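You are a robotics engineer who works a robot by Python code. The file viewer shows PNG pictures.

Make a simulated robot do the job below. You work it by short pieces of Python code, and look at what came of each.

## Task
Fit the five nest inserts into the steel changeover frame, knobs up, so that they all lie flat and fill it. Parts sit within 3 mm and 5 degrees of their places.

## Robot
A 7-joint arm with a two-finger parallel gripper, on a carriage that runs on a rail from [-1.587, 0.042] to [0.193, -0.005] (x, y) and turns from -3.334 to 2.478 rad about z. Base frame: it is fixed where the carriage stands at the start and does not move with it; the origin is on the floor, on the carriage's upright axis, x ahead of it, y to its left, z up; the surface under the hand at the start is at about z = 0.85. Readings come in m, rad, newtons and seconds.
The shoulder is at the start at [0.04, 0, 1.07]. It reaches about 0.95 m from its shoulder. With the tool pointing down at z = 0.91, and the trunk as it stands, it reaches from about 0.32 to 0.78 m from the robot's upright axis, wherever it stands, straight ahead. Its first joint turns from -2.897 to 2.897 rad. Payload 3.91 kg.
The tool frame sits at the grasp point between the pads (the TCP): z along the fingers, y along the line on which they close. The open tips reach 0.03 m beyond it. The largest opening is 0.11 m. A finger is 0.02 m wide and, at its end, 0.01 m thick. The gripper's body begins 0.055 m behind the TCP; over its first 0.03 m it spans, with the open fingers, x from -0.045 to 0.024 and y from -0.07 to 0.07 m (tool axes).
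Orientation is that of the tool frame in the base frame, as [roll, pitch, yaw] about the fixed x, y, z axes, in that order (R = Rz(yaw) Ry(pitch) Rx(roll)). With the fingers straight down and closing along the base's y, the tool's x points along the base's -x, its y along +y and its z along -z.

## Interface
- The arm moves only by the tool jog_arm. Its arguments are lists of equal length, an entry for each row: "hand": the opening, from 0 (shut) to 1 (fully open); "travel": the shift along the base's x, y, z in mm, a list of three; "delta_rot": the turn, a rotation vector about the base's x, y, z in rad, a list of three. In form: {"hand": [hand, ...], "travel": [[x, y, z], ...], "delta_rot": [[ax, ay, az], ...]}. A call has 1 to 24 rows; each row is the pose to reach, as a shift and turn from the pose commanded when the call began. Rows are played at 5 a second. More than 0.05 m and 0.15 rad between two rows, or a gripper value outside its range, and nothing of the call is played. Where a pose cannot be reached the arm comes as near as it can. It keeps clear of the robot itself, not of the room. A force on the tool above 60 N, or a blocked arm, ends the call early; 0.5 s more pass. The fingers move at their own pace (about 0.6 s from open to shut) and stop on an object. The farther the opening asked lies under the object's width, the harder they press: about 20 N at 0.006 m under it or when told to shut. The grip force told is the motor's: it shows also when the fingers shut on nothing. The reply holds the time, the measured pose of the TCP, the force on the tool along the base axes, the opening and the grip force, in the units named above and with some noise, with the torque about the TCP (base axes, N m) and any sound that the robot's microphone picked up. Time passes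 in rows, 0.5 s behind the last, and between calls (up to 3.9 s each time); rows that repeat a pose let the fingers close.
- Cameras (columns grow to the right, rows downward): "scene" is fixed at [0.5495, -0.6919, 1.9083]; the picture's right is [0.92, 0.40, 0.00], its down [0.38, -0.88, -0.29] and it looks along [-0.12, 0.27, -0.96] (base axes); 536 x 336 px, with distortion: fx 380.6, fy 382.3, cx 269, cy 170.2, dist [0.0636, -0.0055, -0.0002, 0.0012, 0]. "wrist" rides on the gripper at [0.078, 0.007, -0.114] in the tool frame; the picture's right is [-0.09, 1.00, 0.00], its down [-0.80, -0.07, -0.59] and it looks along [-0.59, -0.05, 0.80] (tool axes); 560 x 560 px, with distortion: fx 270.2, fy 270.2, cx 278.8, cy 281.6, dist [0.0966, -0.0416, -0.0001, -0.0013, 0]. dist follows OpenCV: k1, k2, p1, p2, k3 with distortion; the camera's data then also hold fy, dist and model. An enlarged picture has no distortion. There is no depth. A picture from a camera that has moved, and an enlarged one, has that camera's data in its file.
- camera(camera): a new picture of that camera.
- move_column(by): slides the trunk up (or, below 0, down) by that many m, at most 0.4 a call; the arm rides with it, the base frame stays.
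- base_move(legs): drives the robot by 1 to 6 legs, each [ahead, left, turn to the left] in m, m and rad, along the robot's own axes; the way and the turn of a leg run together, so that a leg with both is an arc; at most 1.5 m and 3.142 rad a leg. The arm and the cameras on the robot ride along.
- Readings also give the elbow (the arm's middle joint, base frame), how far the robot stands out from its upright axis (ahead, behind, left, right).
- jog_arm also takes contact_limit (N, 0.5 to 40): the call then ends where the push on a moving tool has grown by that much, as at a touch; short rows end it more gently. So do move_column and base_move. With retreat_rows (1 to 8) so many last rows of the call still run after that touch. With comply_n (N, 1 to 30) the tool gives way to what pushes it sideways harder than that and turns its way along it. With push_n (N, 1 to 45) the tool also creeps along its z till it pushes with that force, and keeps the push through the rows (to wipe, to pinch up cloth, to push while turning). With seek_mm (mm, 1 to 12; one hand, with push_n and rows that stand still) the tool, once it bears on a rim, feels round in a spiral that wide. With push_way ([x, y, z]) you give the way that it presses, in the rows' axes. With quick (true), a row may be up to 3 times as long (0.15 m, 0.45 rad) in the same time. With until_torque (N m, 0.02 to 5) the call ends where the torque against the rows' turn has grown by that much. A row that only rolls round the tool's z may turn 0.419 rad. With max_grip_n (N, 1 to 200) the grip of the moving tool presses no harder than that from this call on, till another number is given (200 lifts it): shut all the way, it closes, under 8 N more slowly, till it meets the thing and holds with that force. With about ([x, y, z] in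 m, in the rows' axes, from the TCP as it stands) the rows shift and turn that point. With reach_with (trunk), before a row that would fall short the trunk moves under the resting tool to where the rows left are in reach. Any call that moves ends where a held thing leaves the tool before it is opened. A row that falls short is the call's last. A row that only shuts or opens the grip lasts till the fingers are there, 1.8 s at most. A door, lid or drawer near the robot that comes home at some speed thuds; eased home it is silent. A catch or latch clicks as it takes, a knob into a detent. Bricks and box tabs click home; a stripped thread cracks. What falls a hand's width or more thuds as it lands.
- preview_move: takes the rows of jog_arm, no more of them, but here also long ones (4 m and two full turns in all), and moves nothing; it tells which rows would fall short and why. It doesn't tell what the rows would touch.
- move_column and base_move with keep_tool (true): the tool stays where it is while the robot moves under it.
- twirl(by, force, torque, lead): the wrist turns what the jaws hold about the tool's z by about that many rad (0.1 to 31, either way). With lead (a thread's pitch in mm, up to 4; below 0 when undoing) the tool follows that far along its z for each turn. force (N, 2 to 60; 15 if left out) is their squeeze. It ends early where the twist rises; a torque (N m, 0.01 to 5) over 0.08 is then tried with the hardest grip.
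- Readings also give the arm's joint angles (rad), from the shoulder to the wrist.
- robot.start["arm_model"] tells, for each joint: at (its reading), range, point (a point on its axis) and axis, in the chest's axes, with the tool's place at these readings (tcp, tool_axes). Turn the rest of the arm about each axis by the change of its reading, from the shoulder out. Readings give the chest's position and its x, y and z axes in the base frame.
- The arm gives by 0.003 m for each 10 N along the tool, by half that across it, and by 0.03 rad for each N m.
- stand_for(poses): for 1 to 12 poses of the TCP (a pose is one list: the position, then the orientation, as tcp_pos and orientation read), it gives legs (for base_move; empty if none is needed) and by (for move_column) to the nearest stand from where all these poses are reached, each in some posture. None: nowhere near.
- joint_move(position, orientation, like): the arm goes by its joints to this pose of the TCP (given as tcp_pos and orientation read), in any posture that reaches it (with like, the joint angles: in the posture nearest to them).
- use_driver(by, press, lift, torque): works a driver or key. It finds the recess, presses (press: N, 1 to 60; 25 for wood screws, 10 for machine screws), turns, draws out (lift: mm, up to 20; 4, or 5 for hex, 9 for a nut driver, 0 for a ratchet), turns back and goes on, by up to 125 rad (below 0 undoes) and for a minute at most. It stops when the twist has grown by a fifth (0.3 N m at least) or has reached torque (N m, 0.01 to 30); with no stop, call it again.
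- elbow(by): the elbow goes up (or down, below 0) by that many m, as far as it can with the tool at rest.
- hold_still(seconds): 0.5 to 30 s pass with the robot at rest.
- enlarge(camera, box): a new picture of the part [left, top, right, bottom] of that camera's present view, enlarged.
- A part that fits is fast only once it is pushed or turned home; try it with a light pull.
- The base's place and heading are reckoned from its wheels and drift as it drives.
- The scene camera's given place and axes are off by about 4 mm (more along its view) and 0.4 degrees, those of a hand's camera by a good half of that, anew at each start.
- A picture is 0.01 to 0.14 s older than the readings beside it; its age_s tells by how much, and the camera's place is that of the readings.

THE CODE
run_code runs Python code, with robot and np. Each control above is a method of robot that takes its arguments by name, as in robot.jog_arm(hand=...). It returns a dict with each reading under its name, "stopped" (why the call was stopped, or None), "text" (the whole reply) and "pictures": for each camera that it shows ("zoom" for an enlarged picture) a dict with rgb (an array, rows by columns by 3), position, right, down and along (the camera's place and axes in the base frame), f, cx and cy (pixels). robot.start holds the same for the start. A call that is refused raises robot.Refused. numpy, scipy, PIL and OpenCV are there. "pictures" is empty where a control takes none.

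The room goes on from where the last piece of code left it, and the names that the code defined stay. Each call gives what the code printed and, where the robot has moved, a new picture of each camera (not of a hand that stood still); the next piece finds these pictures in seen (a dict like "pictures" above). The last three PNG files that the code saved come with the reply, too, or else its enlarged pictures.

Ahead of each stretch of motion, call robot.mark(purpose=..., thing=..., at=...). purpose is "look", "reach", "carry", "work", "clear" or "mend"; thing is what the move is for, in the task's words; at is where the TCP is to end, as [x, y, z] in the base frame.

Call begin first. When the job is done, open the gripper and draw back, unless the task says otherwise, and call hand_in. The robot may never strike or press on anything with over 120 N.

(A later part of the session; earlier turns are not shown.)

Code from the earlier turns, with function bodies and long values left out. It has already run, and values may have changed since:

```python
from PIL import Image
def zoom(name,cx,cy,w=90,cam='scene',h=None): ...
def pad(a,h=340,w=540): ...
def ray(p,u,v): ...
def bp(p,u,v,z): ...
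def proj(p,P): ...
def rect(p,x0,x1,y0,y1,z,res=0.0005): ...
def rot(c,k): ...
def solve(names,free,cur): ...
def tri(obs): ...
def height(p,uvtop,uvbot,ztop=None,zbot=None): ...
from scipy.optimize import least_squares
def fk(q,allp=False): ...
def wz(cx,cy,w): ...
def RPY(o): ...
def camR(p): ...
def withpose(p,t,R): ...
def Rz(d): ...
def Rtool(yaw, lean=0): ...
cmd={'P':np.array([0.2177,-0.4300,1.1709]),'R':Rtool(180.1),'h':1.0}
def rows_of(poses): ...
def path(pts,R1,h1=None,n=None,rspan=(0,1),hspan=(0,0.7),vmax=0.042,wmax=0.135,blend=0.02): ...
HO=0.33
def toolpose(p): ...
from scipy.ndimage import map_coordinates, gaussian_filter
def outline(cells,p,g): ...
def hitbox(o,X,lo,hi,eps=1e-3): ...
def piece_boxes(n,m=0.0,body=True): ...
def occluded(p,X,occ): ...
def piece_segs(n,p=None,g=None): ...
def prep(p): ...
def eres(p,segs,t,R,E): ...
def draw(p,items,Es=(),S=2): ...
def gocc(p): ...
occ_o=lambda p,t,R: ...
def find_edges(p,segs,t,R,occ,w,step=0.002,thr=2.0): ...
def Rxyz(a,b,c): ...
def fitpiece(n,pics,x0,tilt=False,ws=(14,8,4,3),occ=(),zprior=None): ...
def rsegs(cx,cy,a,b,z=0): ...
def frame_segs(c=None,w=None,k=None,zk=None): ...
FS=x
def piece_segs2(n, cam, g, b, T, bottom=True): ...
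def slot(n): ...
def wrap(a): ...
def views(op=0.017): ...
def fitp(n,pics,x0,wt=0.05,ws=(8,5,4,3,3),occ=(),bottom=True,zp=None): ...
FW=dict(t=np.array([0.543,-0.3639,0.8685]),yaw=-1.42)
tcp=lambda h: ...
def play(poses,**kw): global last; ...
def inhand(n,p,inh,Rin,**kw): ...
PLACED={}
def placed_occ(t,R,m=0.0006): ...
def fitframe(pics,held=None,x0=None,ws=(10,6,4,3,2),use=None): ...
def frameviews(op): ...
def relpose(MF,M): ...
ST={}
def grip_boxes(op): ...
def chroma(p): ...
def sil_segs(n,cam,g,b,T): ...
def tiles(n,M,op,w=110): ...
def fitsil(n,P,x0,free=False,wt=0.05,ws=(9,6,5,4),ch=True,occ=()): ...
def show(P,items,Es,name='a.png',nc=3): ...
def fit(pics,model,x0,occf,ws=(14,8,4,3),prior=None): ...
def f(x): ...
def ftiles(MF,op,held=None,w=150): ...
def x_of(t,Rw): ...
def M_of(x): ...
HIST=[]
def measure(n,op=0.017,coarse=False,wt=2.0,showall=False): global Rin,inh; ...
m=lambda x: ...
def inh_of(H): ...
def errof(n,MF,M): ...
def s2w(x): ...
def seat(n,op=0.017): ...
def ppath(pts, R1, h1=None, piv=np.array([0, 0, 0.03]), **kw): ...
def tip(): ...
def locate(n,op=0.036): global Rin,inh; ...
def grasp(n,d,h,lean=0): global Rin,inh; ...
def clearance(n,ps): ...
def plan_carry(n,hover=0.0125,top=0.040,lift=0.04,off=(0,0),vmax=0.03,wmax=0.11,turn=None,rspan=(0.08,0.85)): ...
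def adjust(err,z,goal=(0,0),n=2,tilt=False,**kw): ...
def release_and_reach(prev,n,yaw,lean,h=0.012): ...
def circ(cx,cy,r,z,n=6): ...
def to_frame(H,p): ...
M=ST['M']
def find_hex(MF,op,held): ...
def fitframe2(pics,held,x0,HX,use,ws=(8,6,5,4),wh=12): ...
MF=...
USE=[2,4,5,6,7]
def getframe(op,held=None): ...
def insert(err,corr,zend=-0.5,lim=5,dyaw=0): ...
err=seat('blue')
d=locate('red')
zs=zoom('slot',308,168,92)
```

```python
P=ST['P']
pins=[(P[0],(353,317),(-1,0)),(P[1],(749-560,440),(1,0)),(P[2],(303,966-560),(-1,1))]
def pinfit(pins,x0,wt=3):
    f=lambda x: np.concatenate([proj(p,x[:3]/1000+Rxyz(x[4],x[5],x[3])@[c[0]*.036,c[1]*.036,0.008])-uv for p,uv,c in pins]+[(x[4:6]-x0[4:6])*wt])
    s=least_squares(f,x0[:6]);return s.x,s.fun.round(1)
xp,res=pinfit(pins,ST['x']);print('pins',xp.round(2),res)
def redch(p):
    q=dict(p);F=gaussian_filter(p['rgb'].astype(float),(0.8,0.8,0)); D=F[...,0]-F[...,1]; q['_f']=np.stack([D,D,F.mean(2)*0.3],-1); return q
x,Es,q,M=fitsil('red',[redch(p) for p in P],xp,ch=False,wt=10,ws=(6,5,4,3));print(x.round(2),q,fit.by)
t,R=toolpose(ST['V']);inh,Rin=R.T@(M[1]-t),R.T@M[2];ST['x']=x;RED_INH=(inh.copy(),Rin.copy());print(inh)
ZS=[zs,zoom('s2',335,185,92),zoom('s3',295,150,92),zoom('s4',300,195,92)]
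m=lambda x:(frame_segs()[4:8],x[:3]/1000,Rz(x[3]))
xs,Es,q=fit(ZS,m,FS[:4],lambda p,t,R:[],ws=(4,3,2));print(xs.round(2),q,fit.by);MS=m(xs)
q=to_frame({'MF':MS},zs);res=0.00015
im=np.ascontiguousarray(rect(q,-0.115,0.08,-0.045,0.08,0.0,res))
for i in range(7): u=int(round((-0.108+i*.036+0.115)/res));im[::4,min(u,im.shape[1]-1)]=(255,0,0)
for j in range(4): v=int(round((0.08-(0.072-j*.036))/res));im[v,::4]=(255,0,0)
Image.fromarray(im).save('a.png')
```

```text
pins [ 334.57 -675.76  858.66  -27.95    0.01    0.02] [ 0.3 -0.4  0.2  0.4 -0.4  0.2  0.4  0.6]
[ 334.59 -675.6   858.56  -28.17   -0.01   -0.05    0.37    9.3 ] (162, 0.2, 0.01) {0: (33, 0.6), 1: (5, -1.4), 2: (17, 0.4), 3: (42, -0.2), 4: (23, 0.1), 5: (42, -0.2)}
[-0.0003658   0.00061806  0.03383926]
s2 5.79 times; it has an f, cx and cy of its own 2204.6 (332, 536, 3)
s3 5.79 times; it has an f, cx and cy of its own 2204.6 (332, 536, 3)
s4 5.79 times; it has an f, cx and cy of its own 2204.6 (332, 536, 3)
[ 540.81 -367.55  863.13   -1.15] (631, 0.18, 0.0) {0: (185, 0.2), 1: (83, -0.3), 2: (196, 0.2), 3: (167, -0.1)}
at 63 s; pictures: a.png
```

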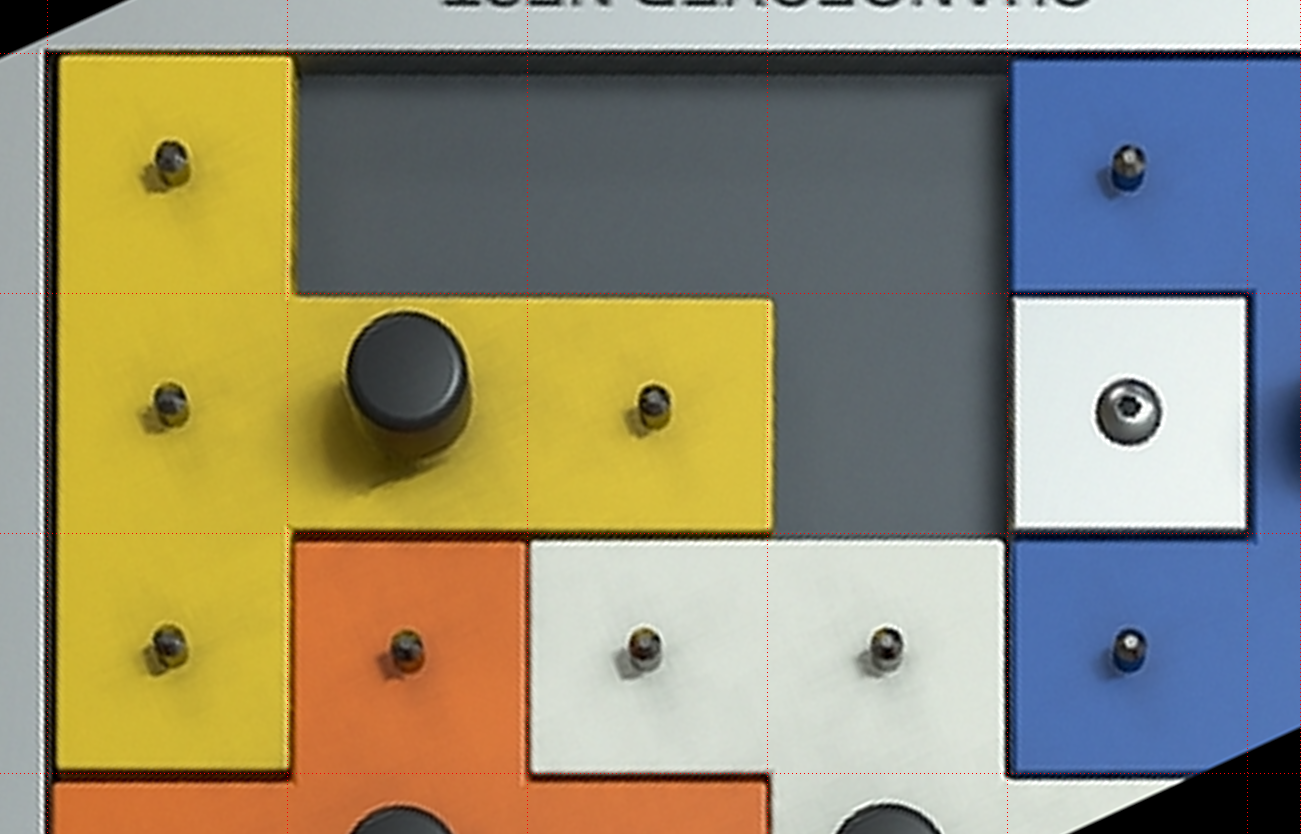

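```python
q=to_frame({'MF':M_of([541.87,-363.5,867.3,-1.48,0.18,-0.3])},HIST[4]['PF'][5])
print('yellow pin',(bp(q,152,70,0.008)*1000-[-18,18,0]).round(2),'white pin',(bp(q,1296-1120,1096-560,0.008)*1000-[18,-18,0]).round(2))
ps=plan_carry('red',top=0.043,lift=0.04,hover=0.0118,off=(0.4,-0.7),vmax=0.036,wmax=0.14,rspan=(0.03,0.93))
robot.mark(purpose='carry',thing='red nest insert',at=(ps[-1][0]-[0,0,0.0118]).tolist())
r=play(ps)
if not r['stopped']:
    USE=[4,5,6,7]
    err=seat('red');show(ST['PF'],[(*ST['MF'],(0,255,0))],ST['EF'],'c.png')
    P=tiles('red',ST['M'],0.017);x,Es,q,M=fitsil('red',[redch(p) for p in P],x_of(ST['M'][1],ST['M'][2]),ch=False,wt=10,ws=(5,4,3));print(q,fit.by,x[6],errof('red',ST['MF'],M)[1].round(2))
    show(P,[(*M,(0,255,255))],Es,'b.png')
```

```text
yellow pin [ 1.32 -0.02  8.  ] white pin [-0.06  0.61  8.  ]
24 turn -153.2 clear [5, 19, 35, 40, 40, 41, 42, 42, 43, 44, 26, 26, 19, 7, 7, 8, 9, 9, 10, 11, 11, 22, 8, 2] every row is in reach
{'stopped': None, 't': 67.7, 'tcp_pos': [0.5271, -0.3102, 0.9157], 'orientation': [3.139, -0.001, 0.33], 'contact_force': [-0.4, 0.1, 0.1], 'torque': [-0.03, 0.04, -0.02], 'opening': 0.0166, 'gripper_force': 19.8, 'joint angles': [0.058, 0.63, -0.915, 2.121, 0.75, 0.75, 1.353]} cmd [ 0.5274 -0.3114  0.9126] [3.142 0.    0.327]
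frame [ 506.11 -361.72  868.88   -1.61    0.     -0.14] (127, 0.23, 0.06) {4: (39, -0.0), 5: (9, -0.1), 6: (79, 0.0)} hex [] sd [0.17 0.14 0.23 0.11 0.12 0.12]
frame [ 506.61 -362.13  869.1    -1.54    0.      0.11] (165, 0.21, 0.12) {4: (42, -0.0), 5: (8, -0.5), 6: (115, -0.1)} hex [] sd [0.07 0.05 0.17 0.02 0.12 0.07]
ERR [36.03 -1.04 11.7   0.33 -0.21 -0.19]
(161, 0.18, 0.0) {0: (33, 0.2), 1: (5, -0.6), 2: (17, 0.4), 3: (42, -0.2), 4: (22, 0.1), 5: (42, -0.1)} 0.422853159792293 [36.13 -0.9  11.8   0.31 -0.22 -0.12]
at 68 s; pictures: scene, wrist, a.png, c.png, b.png
```

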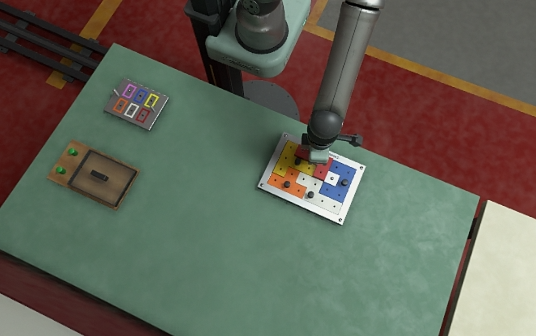

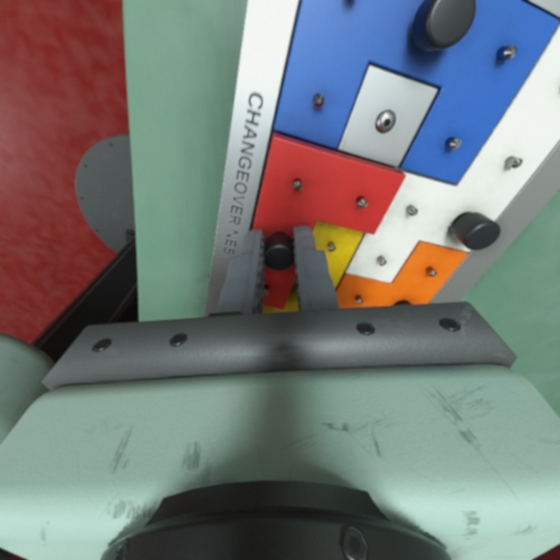

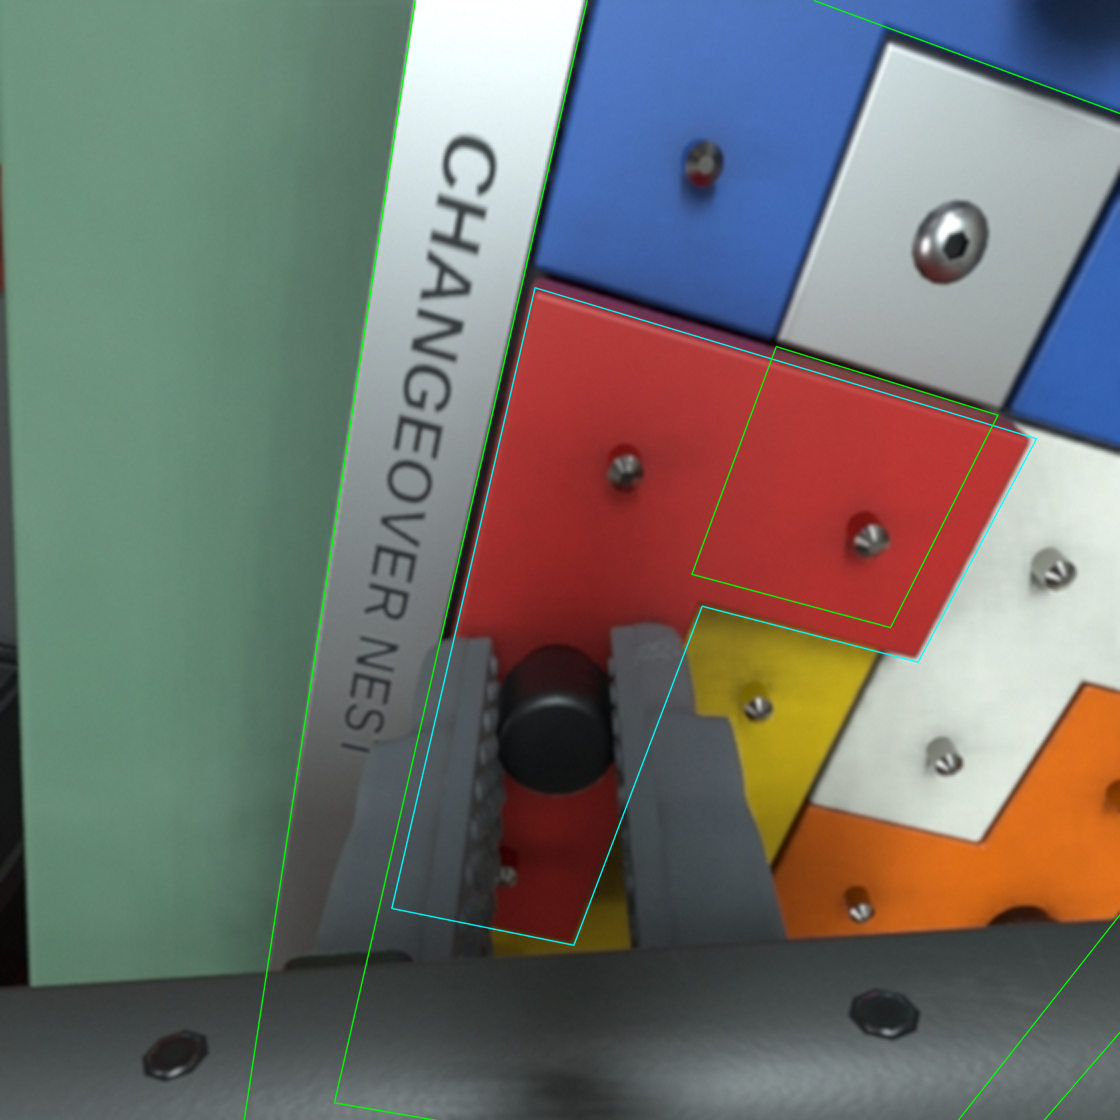

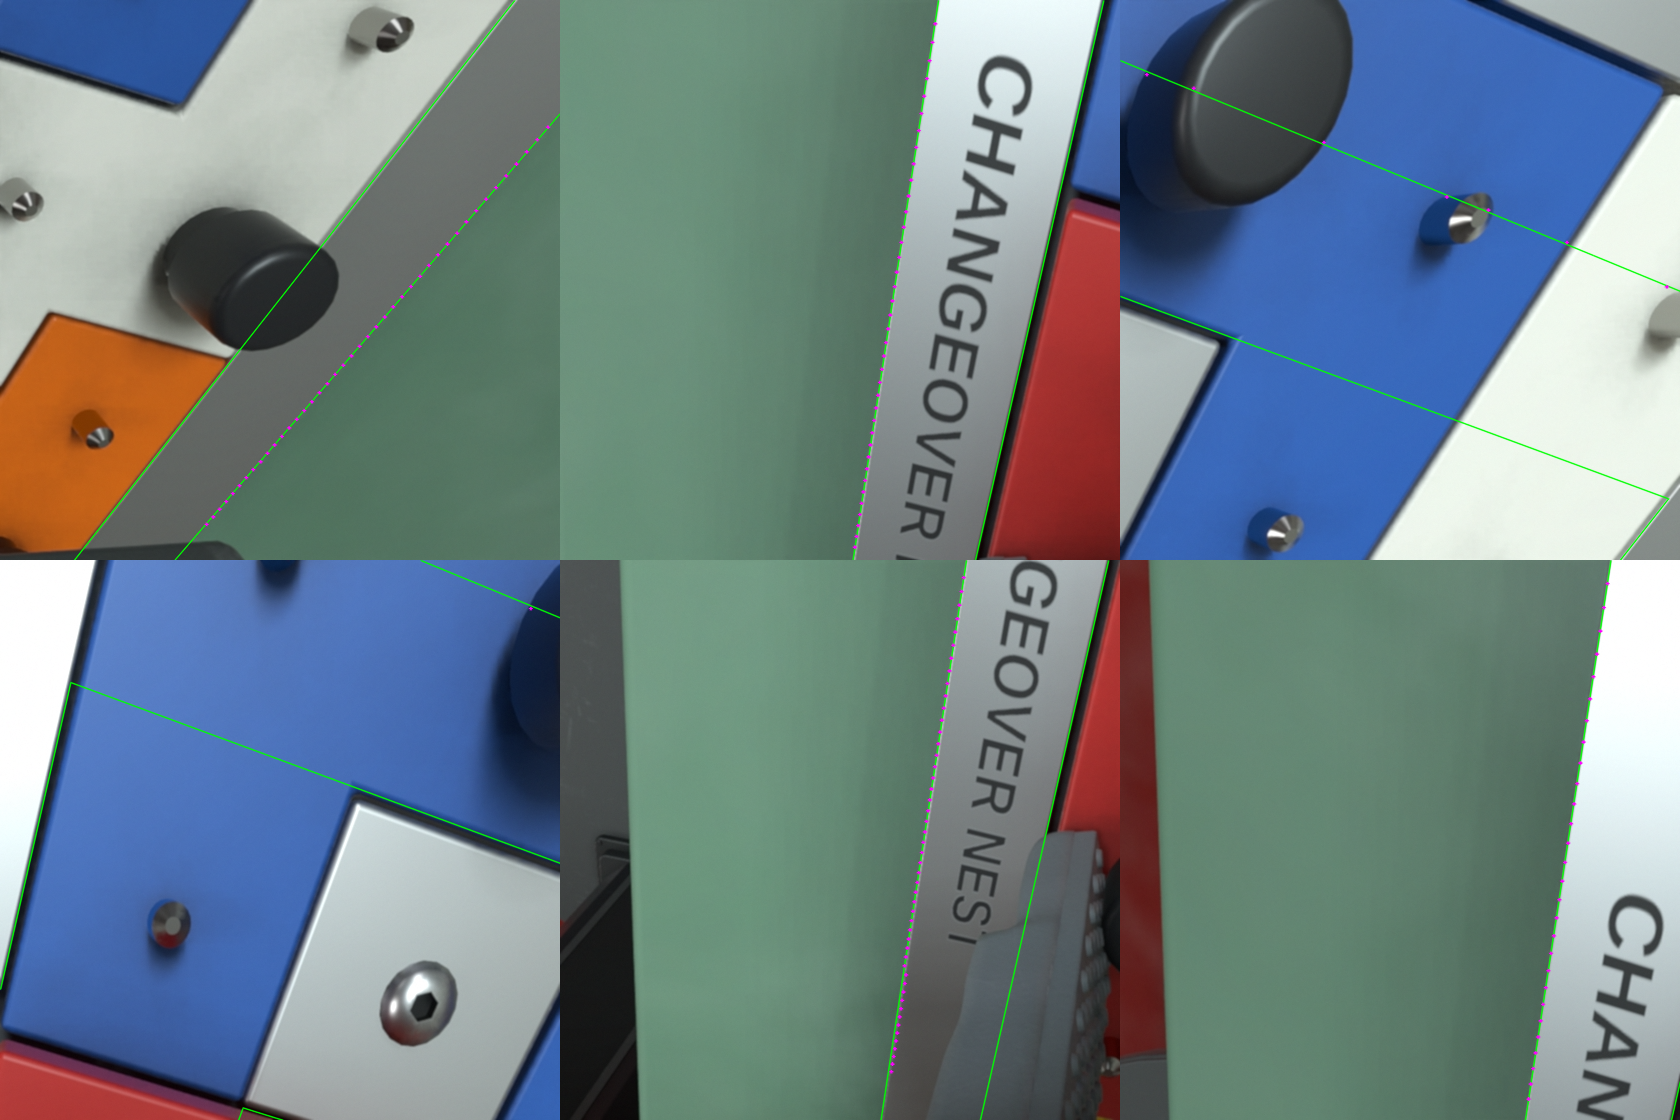

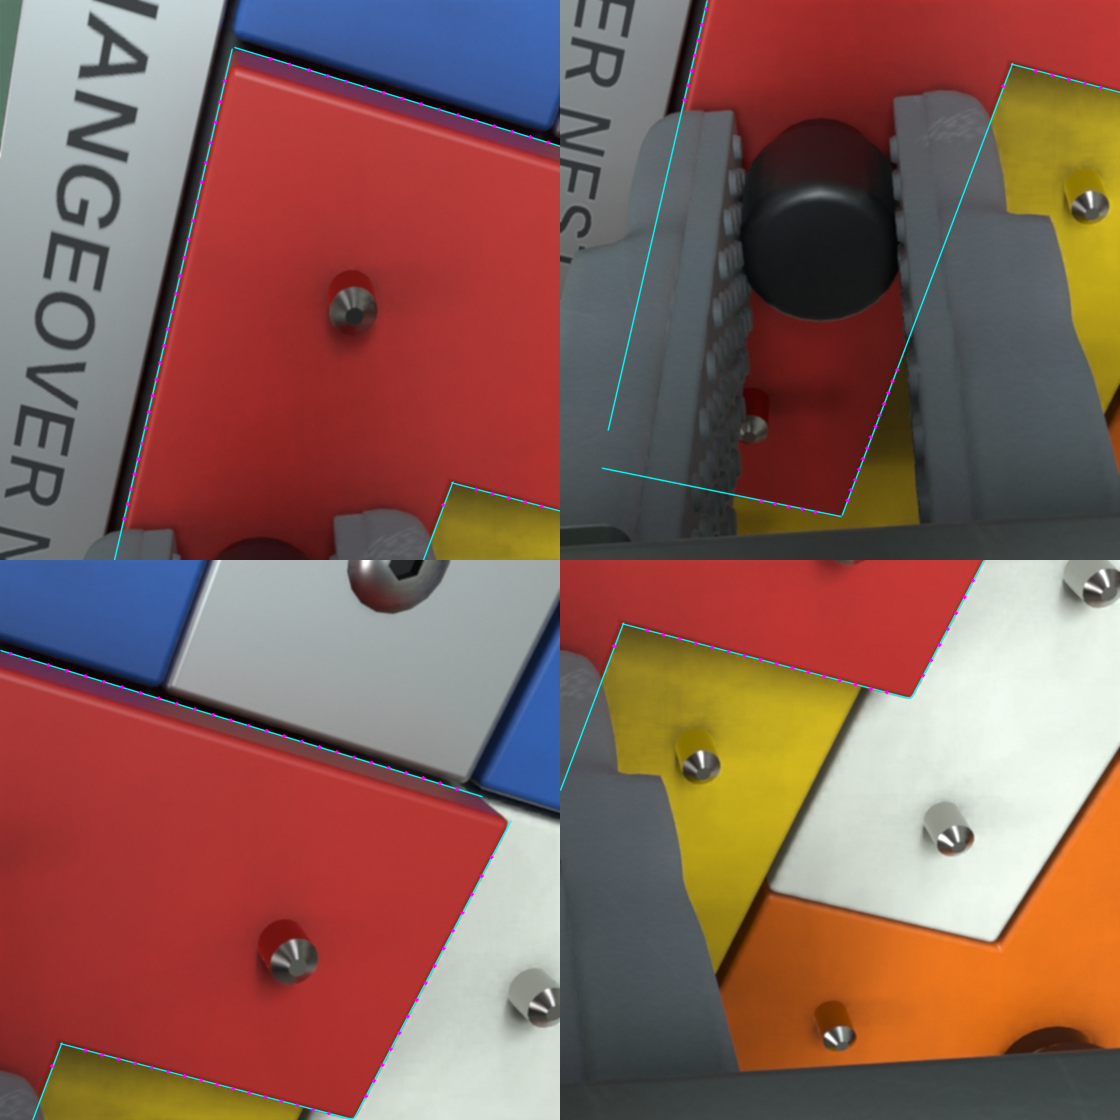

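```python
USE=[2,4,6]
def getframe(op,held=None):
    x0=np.r_[542.3,-363.3,868.4,-1.42,0,-.1];MF=M_of(x0)
    raw=robot.camera(camera='wrist')['pictures']['wrist'];raw['op']=op
    HX=find_hex(MF,op,held);assert HX
    xf,EF,MF=fitframe2([raw],held,x0,HX,USE,ws=(5,4,3,2),wh=2)
    PF=ftiles(MF,op,held)
    xf,EF,MF=fitframe2(PF,held,xf,HX,USE,ws=(8,6,5,4),wh=8)
    return xf,EF,MF,PF
t,R=toolpose(P[0]);inh,Rin=R.T@(M[1]-t),R.T@M[2]
err=seat('red');MF=ST['MF']
def pinviews(items,MF,name='b.png'):
    raw=robot.camera(camera='wrist')['pictures']['wrist'];ims=[]
    for (i,j,z) in items:
        c=np.array([(i-2.5)*.036,(j-1.5)*.036,z]);uv=proj(raw,MF[1]+MF[2]@c);q=to_frame({'MF':MF},wz(uv[0],uv[1],94))
        im=np.ascontiguousarray(rect(q,c[0]-.005,c[0]+.005,c[1]-.005,c[1]+.005,z,0.000025)[:400,:400]);im=(255*(im/max(im.max(),1))**0.7).astype(np.uint8)
        for k in range(-4,5): im[200+40*k,::(1 if k==0 else 5)]=(0,255,0);im[::(1 if k==0 else 5),200+40*k]=(0,255,0)
        ims.append(im)
    while len(ims)%3:ims.append(ims[0]*0)
    Image.fromarray(np.vstack([np.hstack(ims[k:k+3]) for k in range(0,len(ims),3)])).save(name)
zr=err[2]/1000+0.008
pinviews([(2,2,.008),(3,1,.008),(4,3,.008),(3,3,zr),(3,2,zr),(1,3,zr)],MF)
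```

```text
frame [ 542.4  -362.77  868.92   -1.52   -0.02   -0.15] (169, 0.16, 0.0) {2: (50, -0.0), 4: (40, -0.1), 6: (79, 0.1)} hex [-0. -0.] sd [0.04 0.07 0.14 0.08 0.08 0.11]
frame [ 542.39 -362.98  868.76   -1.47   -0.23    0.06] (224, 0.25, 0.07) {2: (59, -0.5), 4: (42, 0.0), 6: (123, -0.0)} hex [-0. -0.] sd [0.01 0.01 0.05 0.02 0.03 0.06]
ERR [ 0.42 -1.03 12.3   0.24  0.01 -0.07]
at 68 s; pictures: a.png, b.png
```

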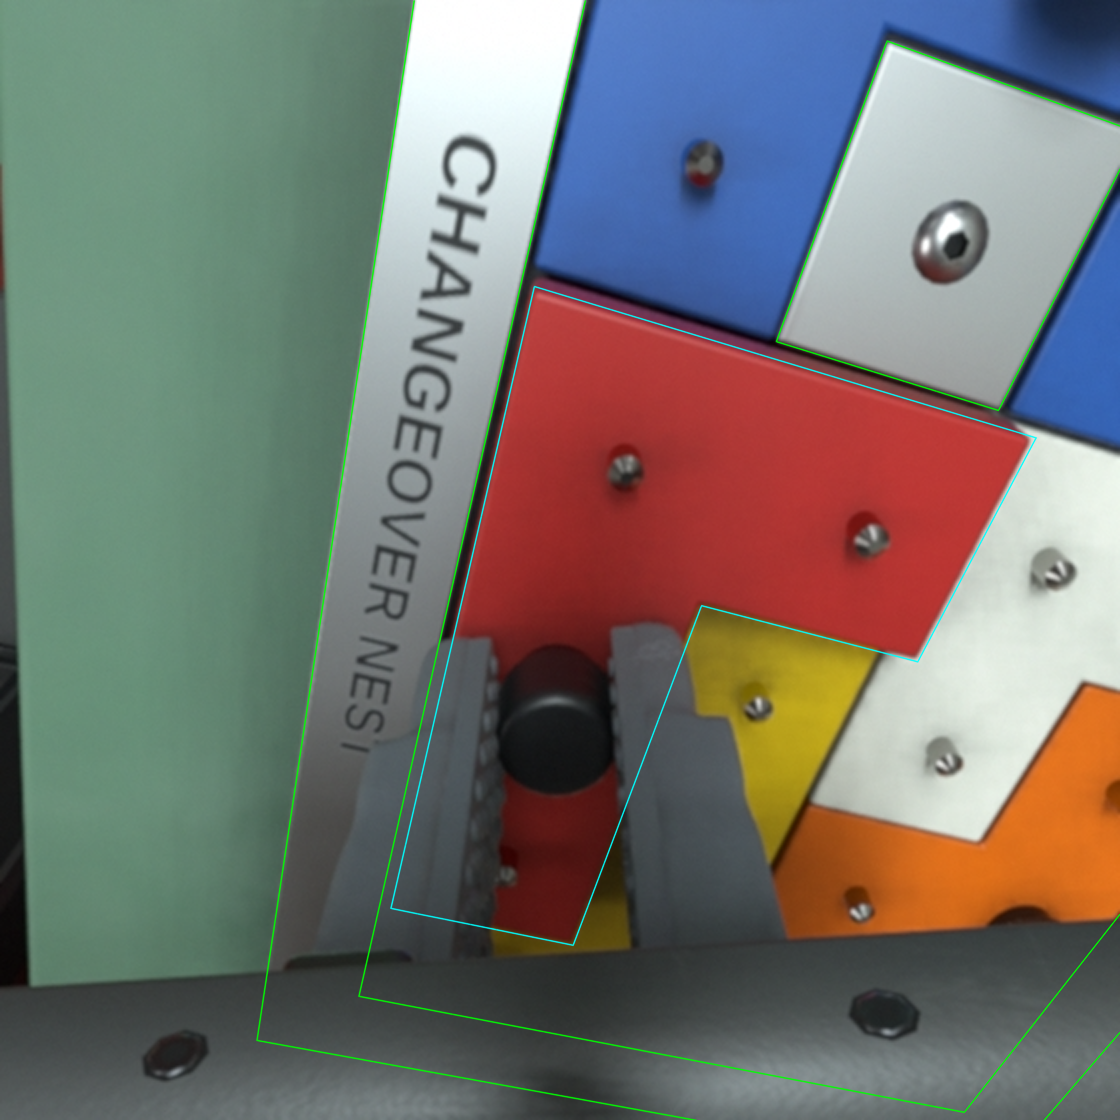

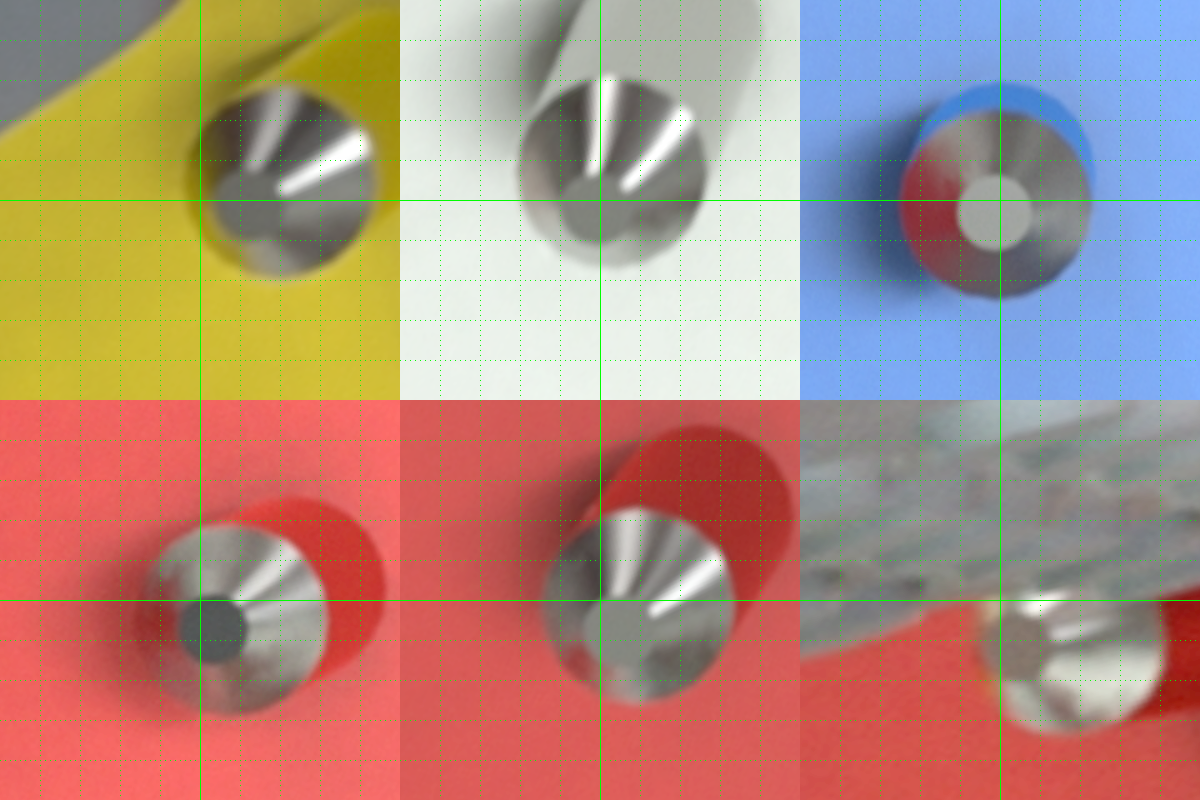

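```python
def goto_rel(err,goals,**kw):
    # goals: rows of (x,y,z,yaw,tx,ty) relative to the slot
    K=cmd['P']+cmd['R']@inh;Rf=Rz(FW['yaw']);ps=[]
    for g in goals:
        g=np.array(g,float);dR=Rf@Rxyz(g[4],g[5],g[3])@Rxyz(err[4],err[5],err[3]).T@Rf.T;R=dR@cmd['R']
        ps.append((K+Rf@(g[:3]-err[:3])/1000-R@inh,R,0.0))
    P0,R0=cmd['P'].copy(),cmd['R'];r=play(ps,**kw)
    if r['stopped'] and 'measured' not in r['stopped']:
        import re;k=int(re.search(r'row (\d+)',r['stopped']).group(1));cmd['P']=(ps[k-1][0]+(ps[k-2][0] if k>1 else P0))/2;cmd['R']=ps[k-1][1]
    return r
err[3]=0.3;err[1]=-0.98
r=goto_rel(err,[(1.1,-0.5,12.6,0.15,0,-1.25),(1.8,0.0,12.9,0,0,-2.5)],contact_limit=4); err=seat('red')
```

```text
{'stopped': None, 't': 68.4, 'tcp_pos': [0.527, -0.3091, 0.9152], 'orientation': [3.129, -0.041, 0.326], 'contact_force': [-0.4, 0.0, 0.2], 'torque': [0.02, 0.03, 0.02], 'opening': 0.0166, 'gripper_force': 19.5, 'joint angles': [0.082, 0.602, -0.894, 2.143, 0.789, 0.726, 1.312]} cmd [ 0.5274 -0.3104  0.9132] [ 3.127 -0.04   0.322]
frame [ 541.27 -363.11  868.98   -1.64   -0.09   -0.11] (136, 0.16, 0.04) {2: (22, 0.0), 4: (40, -0.1), 6: (74, 0.1)} hex [0.1 0.1] sd [0.04 0.08 0.15 0.09 0.08 0.11]
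frame [ 541.29 -363.43  868.68   -1.52   -0.35    0.12] (145, 0.2, 0.08) {2: (24, -1.4), 4: (43, -0.0), 6: (78, 0.0)} hex [-0. -0.] sd [0.01 0.02 0.06 0.02 0.03 0.06]
ERR [ 1.34  0.1  13.32 -0.09  0.29 -2.66]
at 68 s; pictures: scene, wrist, a.png
```

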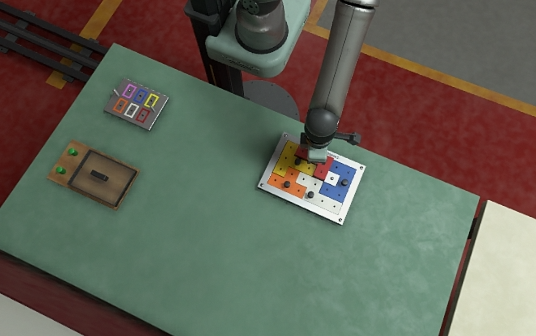

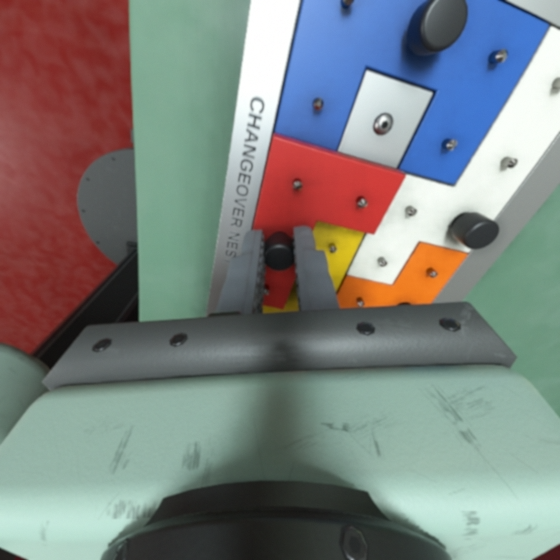

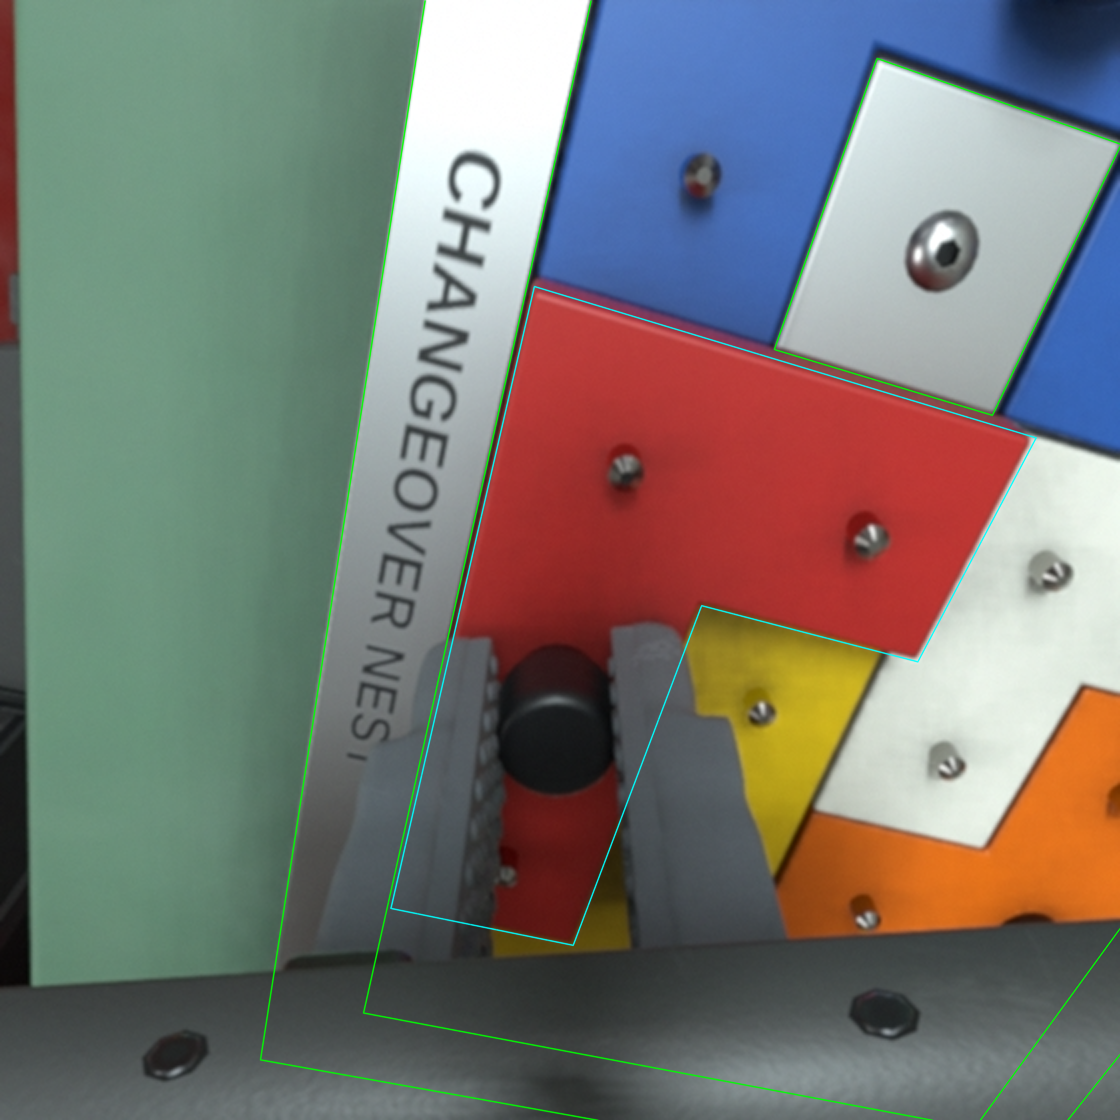

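```python
tx,ty=err[4],err[5];yw=err[3]
robot.mark(purpose='work',thing='red nest insert',at=(cmd['P']+[-0.0025,0,-0.005]).tolist())
r=goto_rel(err,[(1.5,0.3,12,yw,tx,ty),(1.5,0.3,10,yw,tx,ty),(1.3,0.3,8.4,yw,tx,ty),(0.1,0.3,8.4,yw,tx,ty),(-1.3,0.3,8.4,yw,tx,ty)],contact_limit=3.5); err=seat('red')
zr=err[2]/1000+0.008;sl=np.tan(np.radians(-err[5]))*0.036
pinviews([(2,2,.008),(3,1,.008),(4,3,.008),(3,3,zr+sl),(3,2,zr+sl),(1,3,zr-sl)],ST['MF'])
```

```text
{'stopped': None, 't': 69.8, 'tcp_pos': [0.5251, -0.3082, 0.9097], 'orientation': [3.127, -0.041, 0.326], 'contact_force': [0.5, -1.3, -0.5], 'torque': [-0.1, -0.04, 0.07], 'opening': 0.0166, 'gripper_force': 20.1, 'joint angles': [0.093, 0.607, -0.88, 2.152, 0.805, 0.709, 1.295]} cmd [ 0.5247 -0.3101  0.9083] [ 3.127 -0.04   0.322]
frame [ 541.67 -363.16  869.45   -1.63   -0.16   -0.09] (126, 0.21, 0.04) {2: (22, -0.0), 4: (34, -0.2), 6: (70, 0.2)} hex [0.2 0.1] sd [0.04 0.08 0.15 0.09 0.09 0.11]
frame [ 541.71 -363.49  869.18   -1.51   -0.45    0.12] (134, 0.23, 0.1) {2: (23, -1.4), 4: (36, -0.0), 6: (75, 0.0)} hex [-0. -0.] sd [0.01 0.02 0.06 0.03 0.04 0.07]
ERR [-0.62  0.61  7.21 -0.07  0.2  -2.64]
at 70 s; pictures: scene, wrist, a.png, b.png
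```

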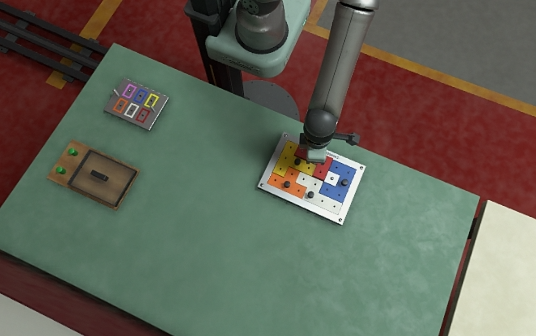

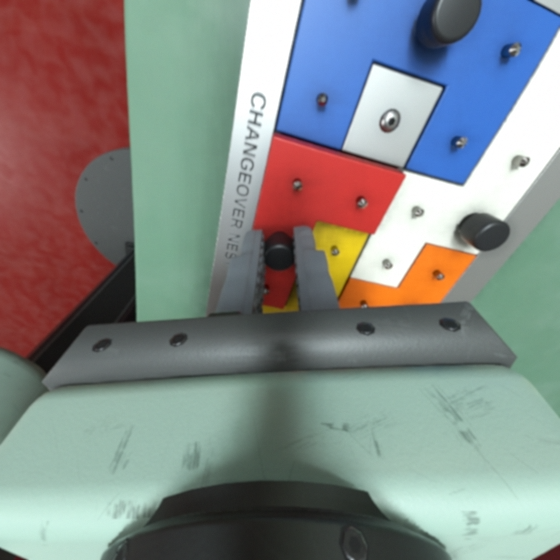

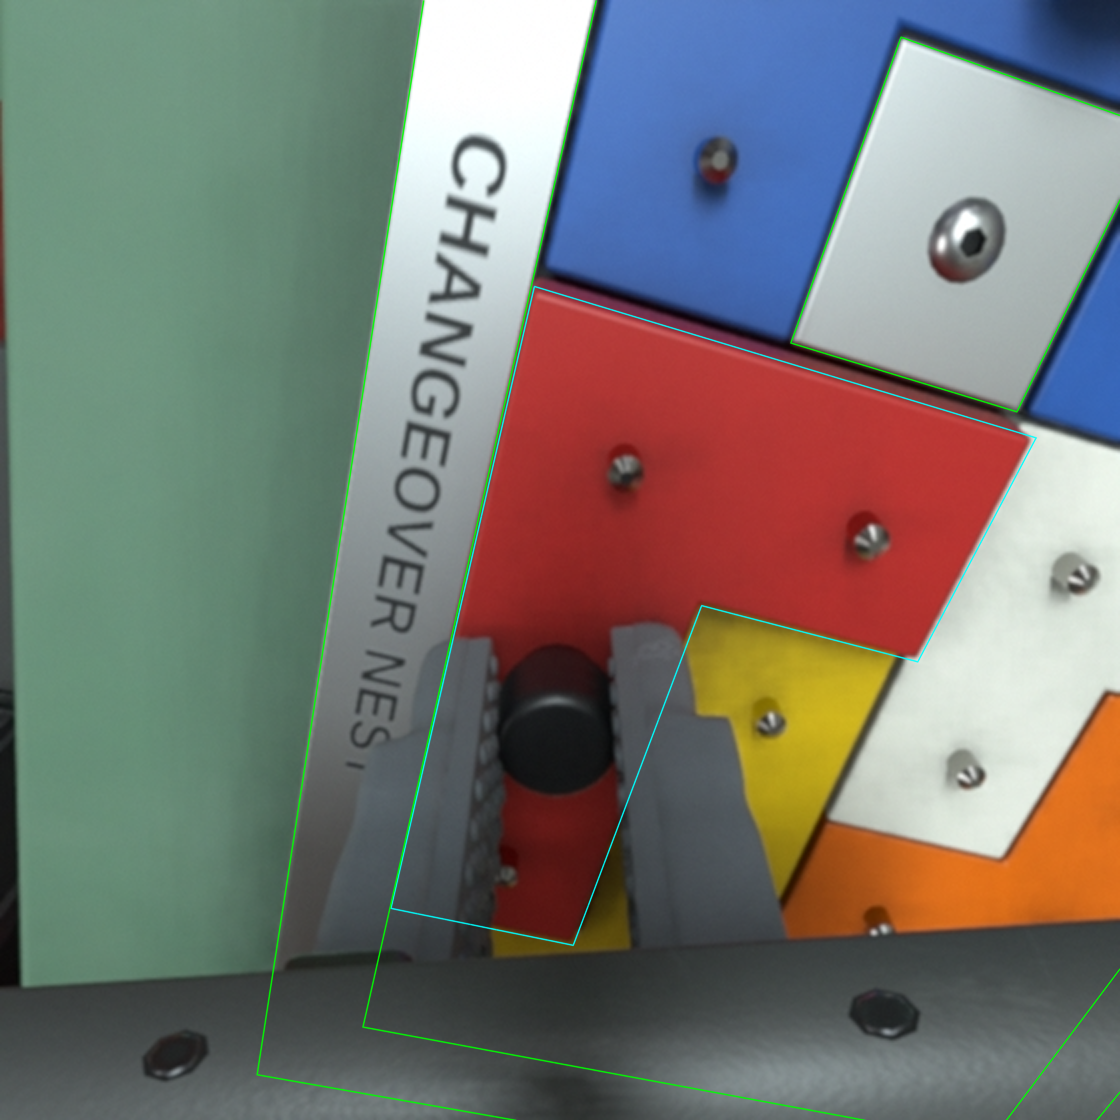

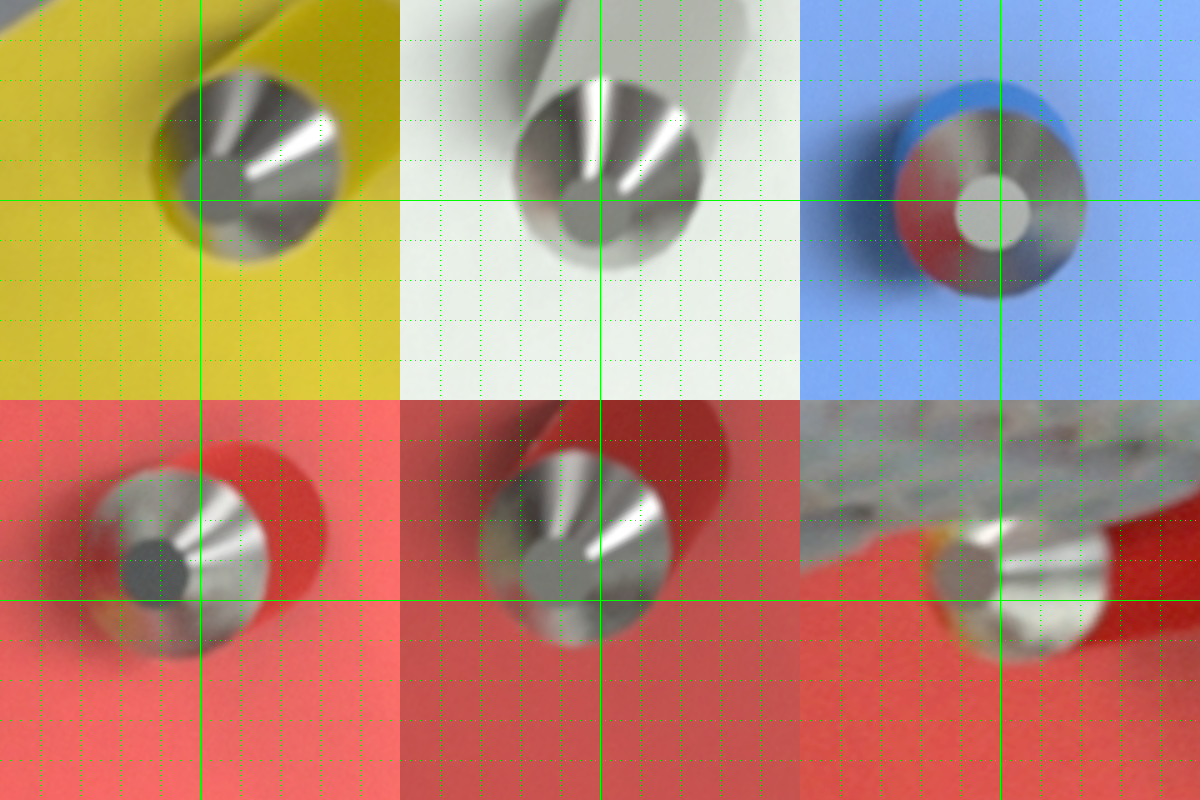

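```python
tx,ty,yw=err[4],err[5],err[3]
robot.mark(purpose='carry',thing='red nest insert',at=(cmd['P']+[0.0017,0,-0.0075]).tolist())
r=goto_rel(err,[(-0.6,0.35,6.3,yw,tx,-2.2),(-0.5,0.2,4.8,yw,tx,-1.5),(-0.4,0.2,3,yw,0.1,-0.7),(-0.4,0.2,1.2,yw,0,0),(-0.4,0.2,-0.6,yw,0,0)],contact_limit=5); err=seat('red')
```

```text
{'stopped': None, 't': 71.1, 'tcp_pos': [0.5264, -0.3092, 0.9018], 'orientation': [3.139, 0.006, 0.324], 'contact_force': [0.1, -0.4, 0.2], 'torque': [0.02, 0.04, 0.01], 'opening': 0.0166, 'gripper_force': 20.1, 'joint angles': [0.072, 0.649, -0.89, 2.129, 0.775, 0.726, 1.34]} cmd [ 0.5265 -0.3105  0.9005] [3.139 0.005 0.322]
frame [ 542.05 -363.2   869.77   -1.66   -0.18   -0.1 ] (120, 0.29, 0.05) {2: (21, -0.0), 4: (28, -0.2), 6: (71, 0.2)} hex [0.2 0.1] sd [0.04 0.09 0.14 0.1  0.09 0.12]
frame [ 542.06 -363.49  869.54   -1.53   -0.43    0.04] (121, 0.33, 0.1) {2: (19, -1.1), 4: (30, -0.1), 6: (72, 0.1)} hex [-0. -0.] sd [0.01 0.02 0.06 0.03 0.04 0.08]
ERR [-0.56  0.6   0.29 -0.06 -0.09  0.15]
at 71 s; pictures: scene, wrist, a.png
```

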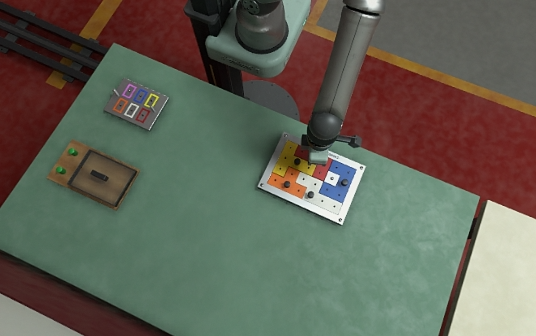

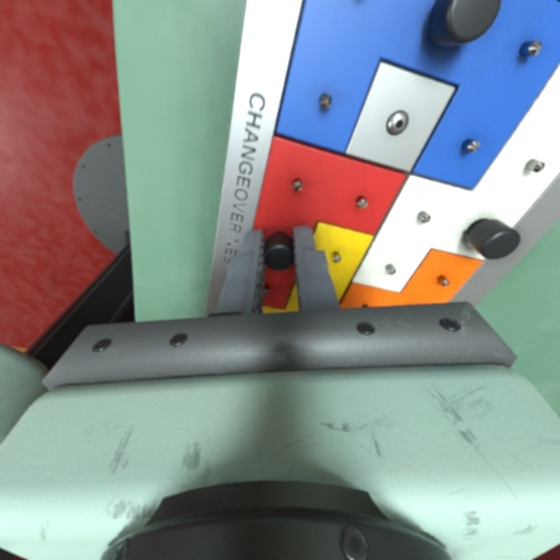

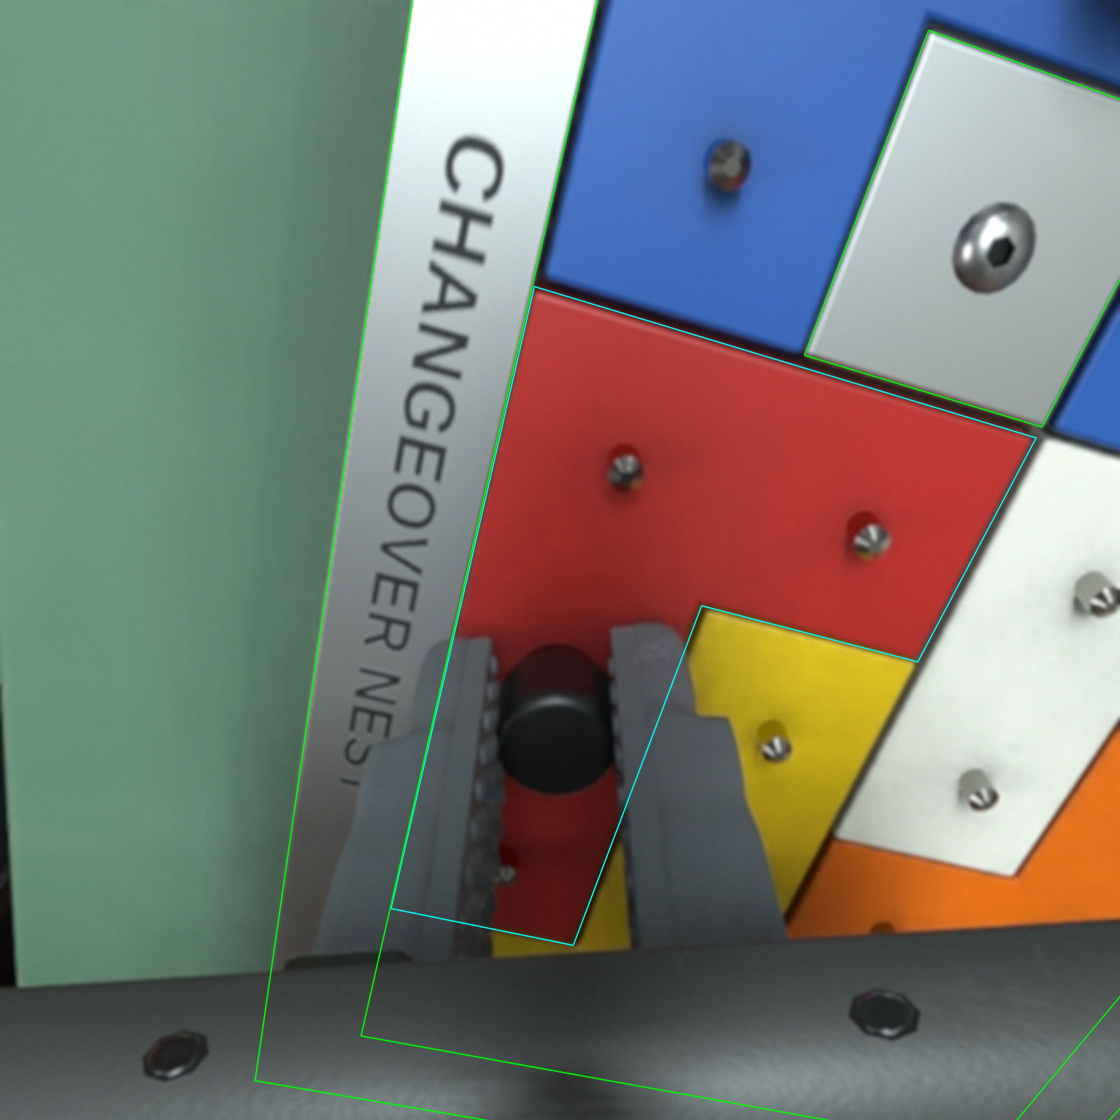

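```python
tgt=cmd['P']+[0,0,0.19]
robot.mark(purpose='clear',thing='red nest insert',at=tgt.tolist())
r=play([(cmd['P'],cmd['R'],HO)])
r=play(path([tgt],cmd['R'],1.0,hspan=(0.4,1.0),vmax=0.035))
PLACED['red']=np.r_[ST['rel'][:2],0,ST['rel'][3]]
ZS=[zoom('f1',312,178,150),zoom('s1',308,168,92),zoom('s2',335,185,92),zoom('s3',295,150,92),zoom('s4',300,195,92),zoom('s5',325,205,92)]
m=lambda x:(frame_segs()[4:8],x[:3]/1000,Rz(x[3]))
xs,Es,q=fit(ZS[1:],m,FS[:4],lambda p,t,R:[],ws=(4,3,2));print(xs.round(2),q);MS=m(xs)
res=0.00022;im=np.ascontiguousarray(rect(to_frame({'MF':MS},ZS[0]),-0.135,0.135,-0.1,0.1,0.0,res))
for i in range(7): im[::4,int(round((-0.108+i*.036+0.135)/res))]=(0,255,0)
for j in range(5): im[int(round((0.1-(0.072-j*.036))/res)),::4]=(0,255,0)
Image.fromarray(im).save('a.png')
W=wz(340,120,240);Image.fromarray(W['rgb']).resize((1000,1000),Image.BICUBIC).save('b.png')
```

```text
{'stopped': None, 't': 71.7, 'tcp_pos': [0.5262, -0.3096, 0.9008], 'orientation': [3.139, 0.006, 0.324], 'contact_force': [-0.6, 0.5, -0.2], 'torque': [0.01, -0.01, -0.04], 'opening': 0.0369, 'gripper_force': 0.2, 'joint angles': [0.073, 0.651, -0.888, 2.129, 0.778, 0.724, 1.337]} cmd [ 0.5265 -0.3105  0.9005] [3.139 0.005 0.322]
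['mean force: [-0.1, 0.21, 0.1]']
{'stopped': None, 't': 73.7, 'tcp_pos': [0.5276, -0.3098, 1.0923], 'orientation': [3.137, 0.006, 0.326], 'contact_force': [-0.1, -1.0, 0.3], 'torque': [-0.04, 0.01, 0.02], 'opening': 0.1099, 'gripper_force': 0.0, 'joint angles': [-0.272, 0.365, -1.288, 1.941, 0.382, 1.121, 1.649]} cmd [ 0.5265 -0.3105  1.0905] [3.139 0.005 0.322]
f1 3.55 times; it has an f, cx and cy of its own 1351.7 (332, 536, 3)
s1 5.79 times; it has an f, cx and cy of its own 2204.6 (332, 536, 3)
s2 5.79 times; it has an f, cx and cy of its own 2204.6 (332, 536, 3)
s3 5.79 times; it has an f, cx and cy of its own 2204.6 (332, 536, 3)
s4 5.79 times; it has an f, cx and cy of its own 2204.6 (332, 536, 3)
s5 5.80 times; it has an f, cx and cy of its own 2207.7 (332, 536, 3)
[ 540.86 -367.59  863.42   -1.13] (777, 0.18, 0.0)
at 74 s; pictures: scene, wrist, a.png, b.png
```

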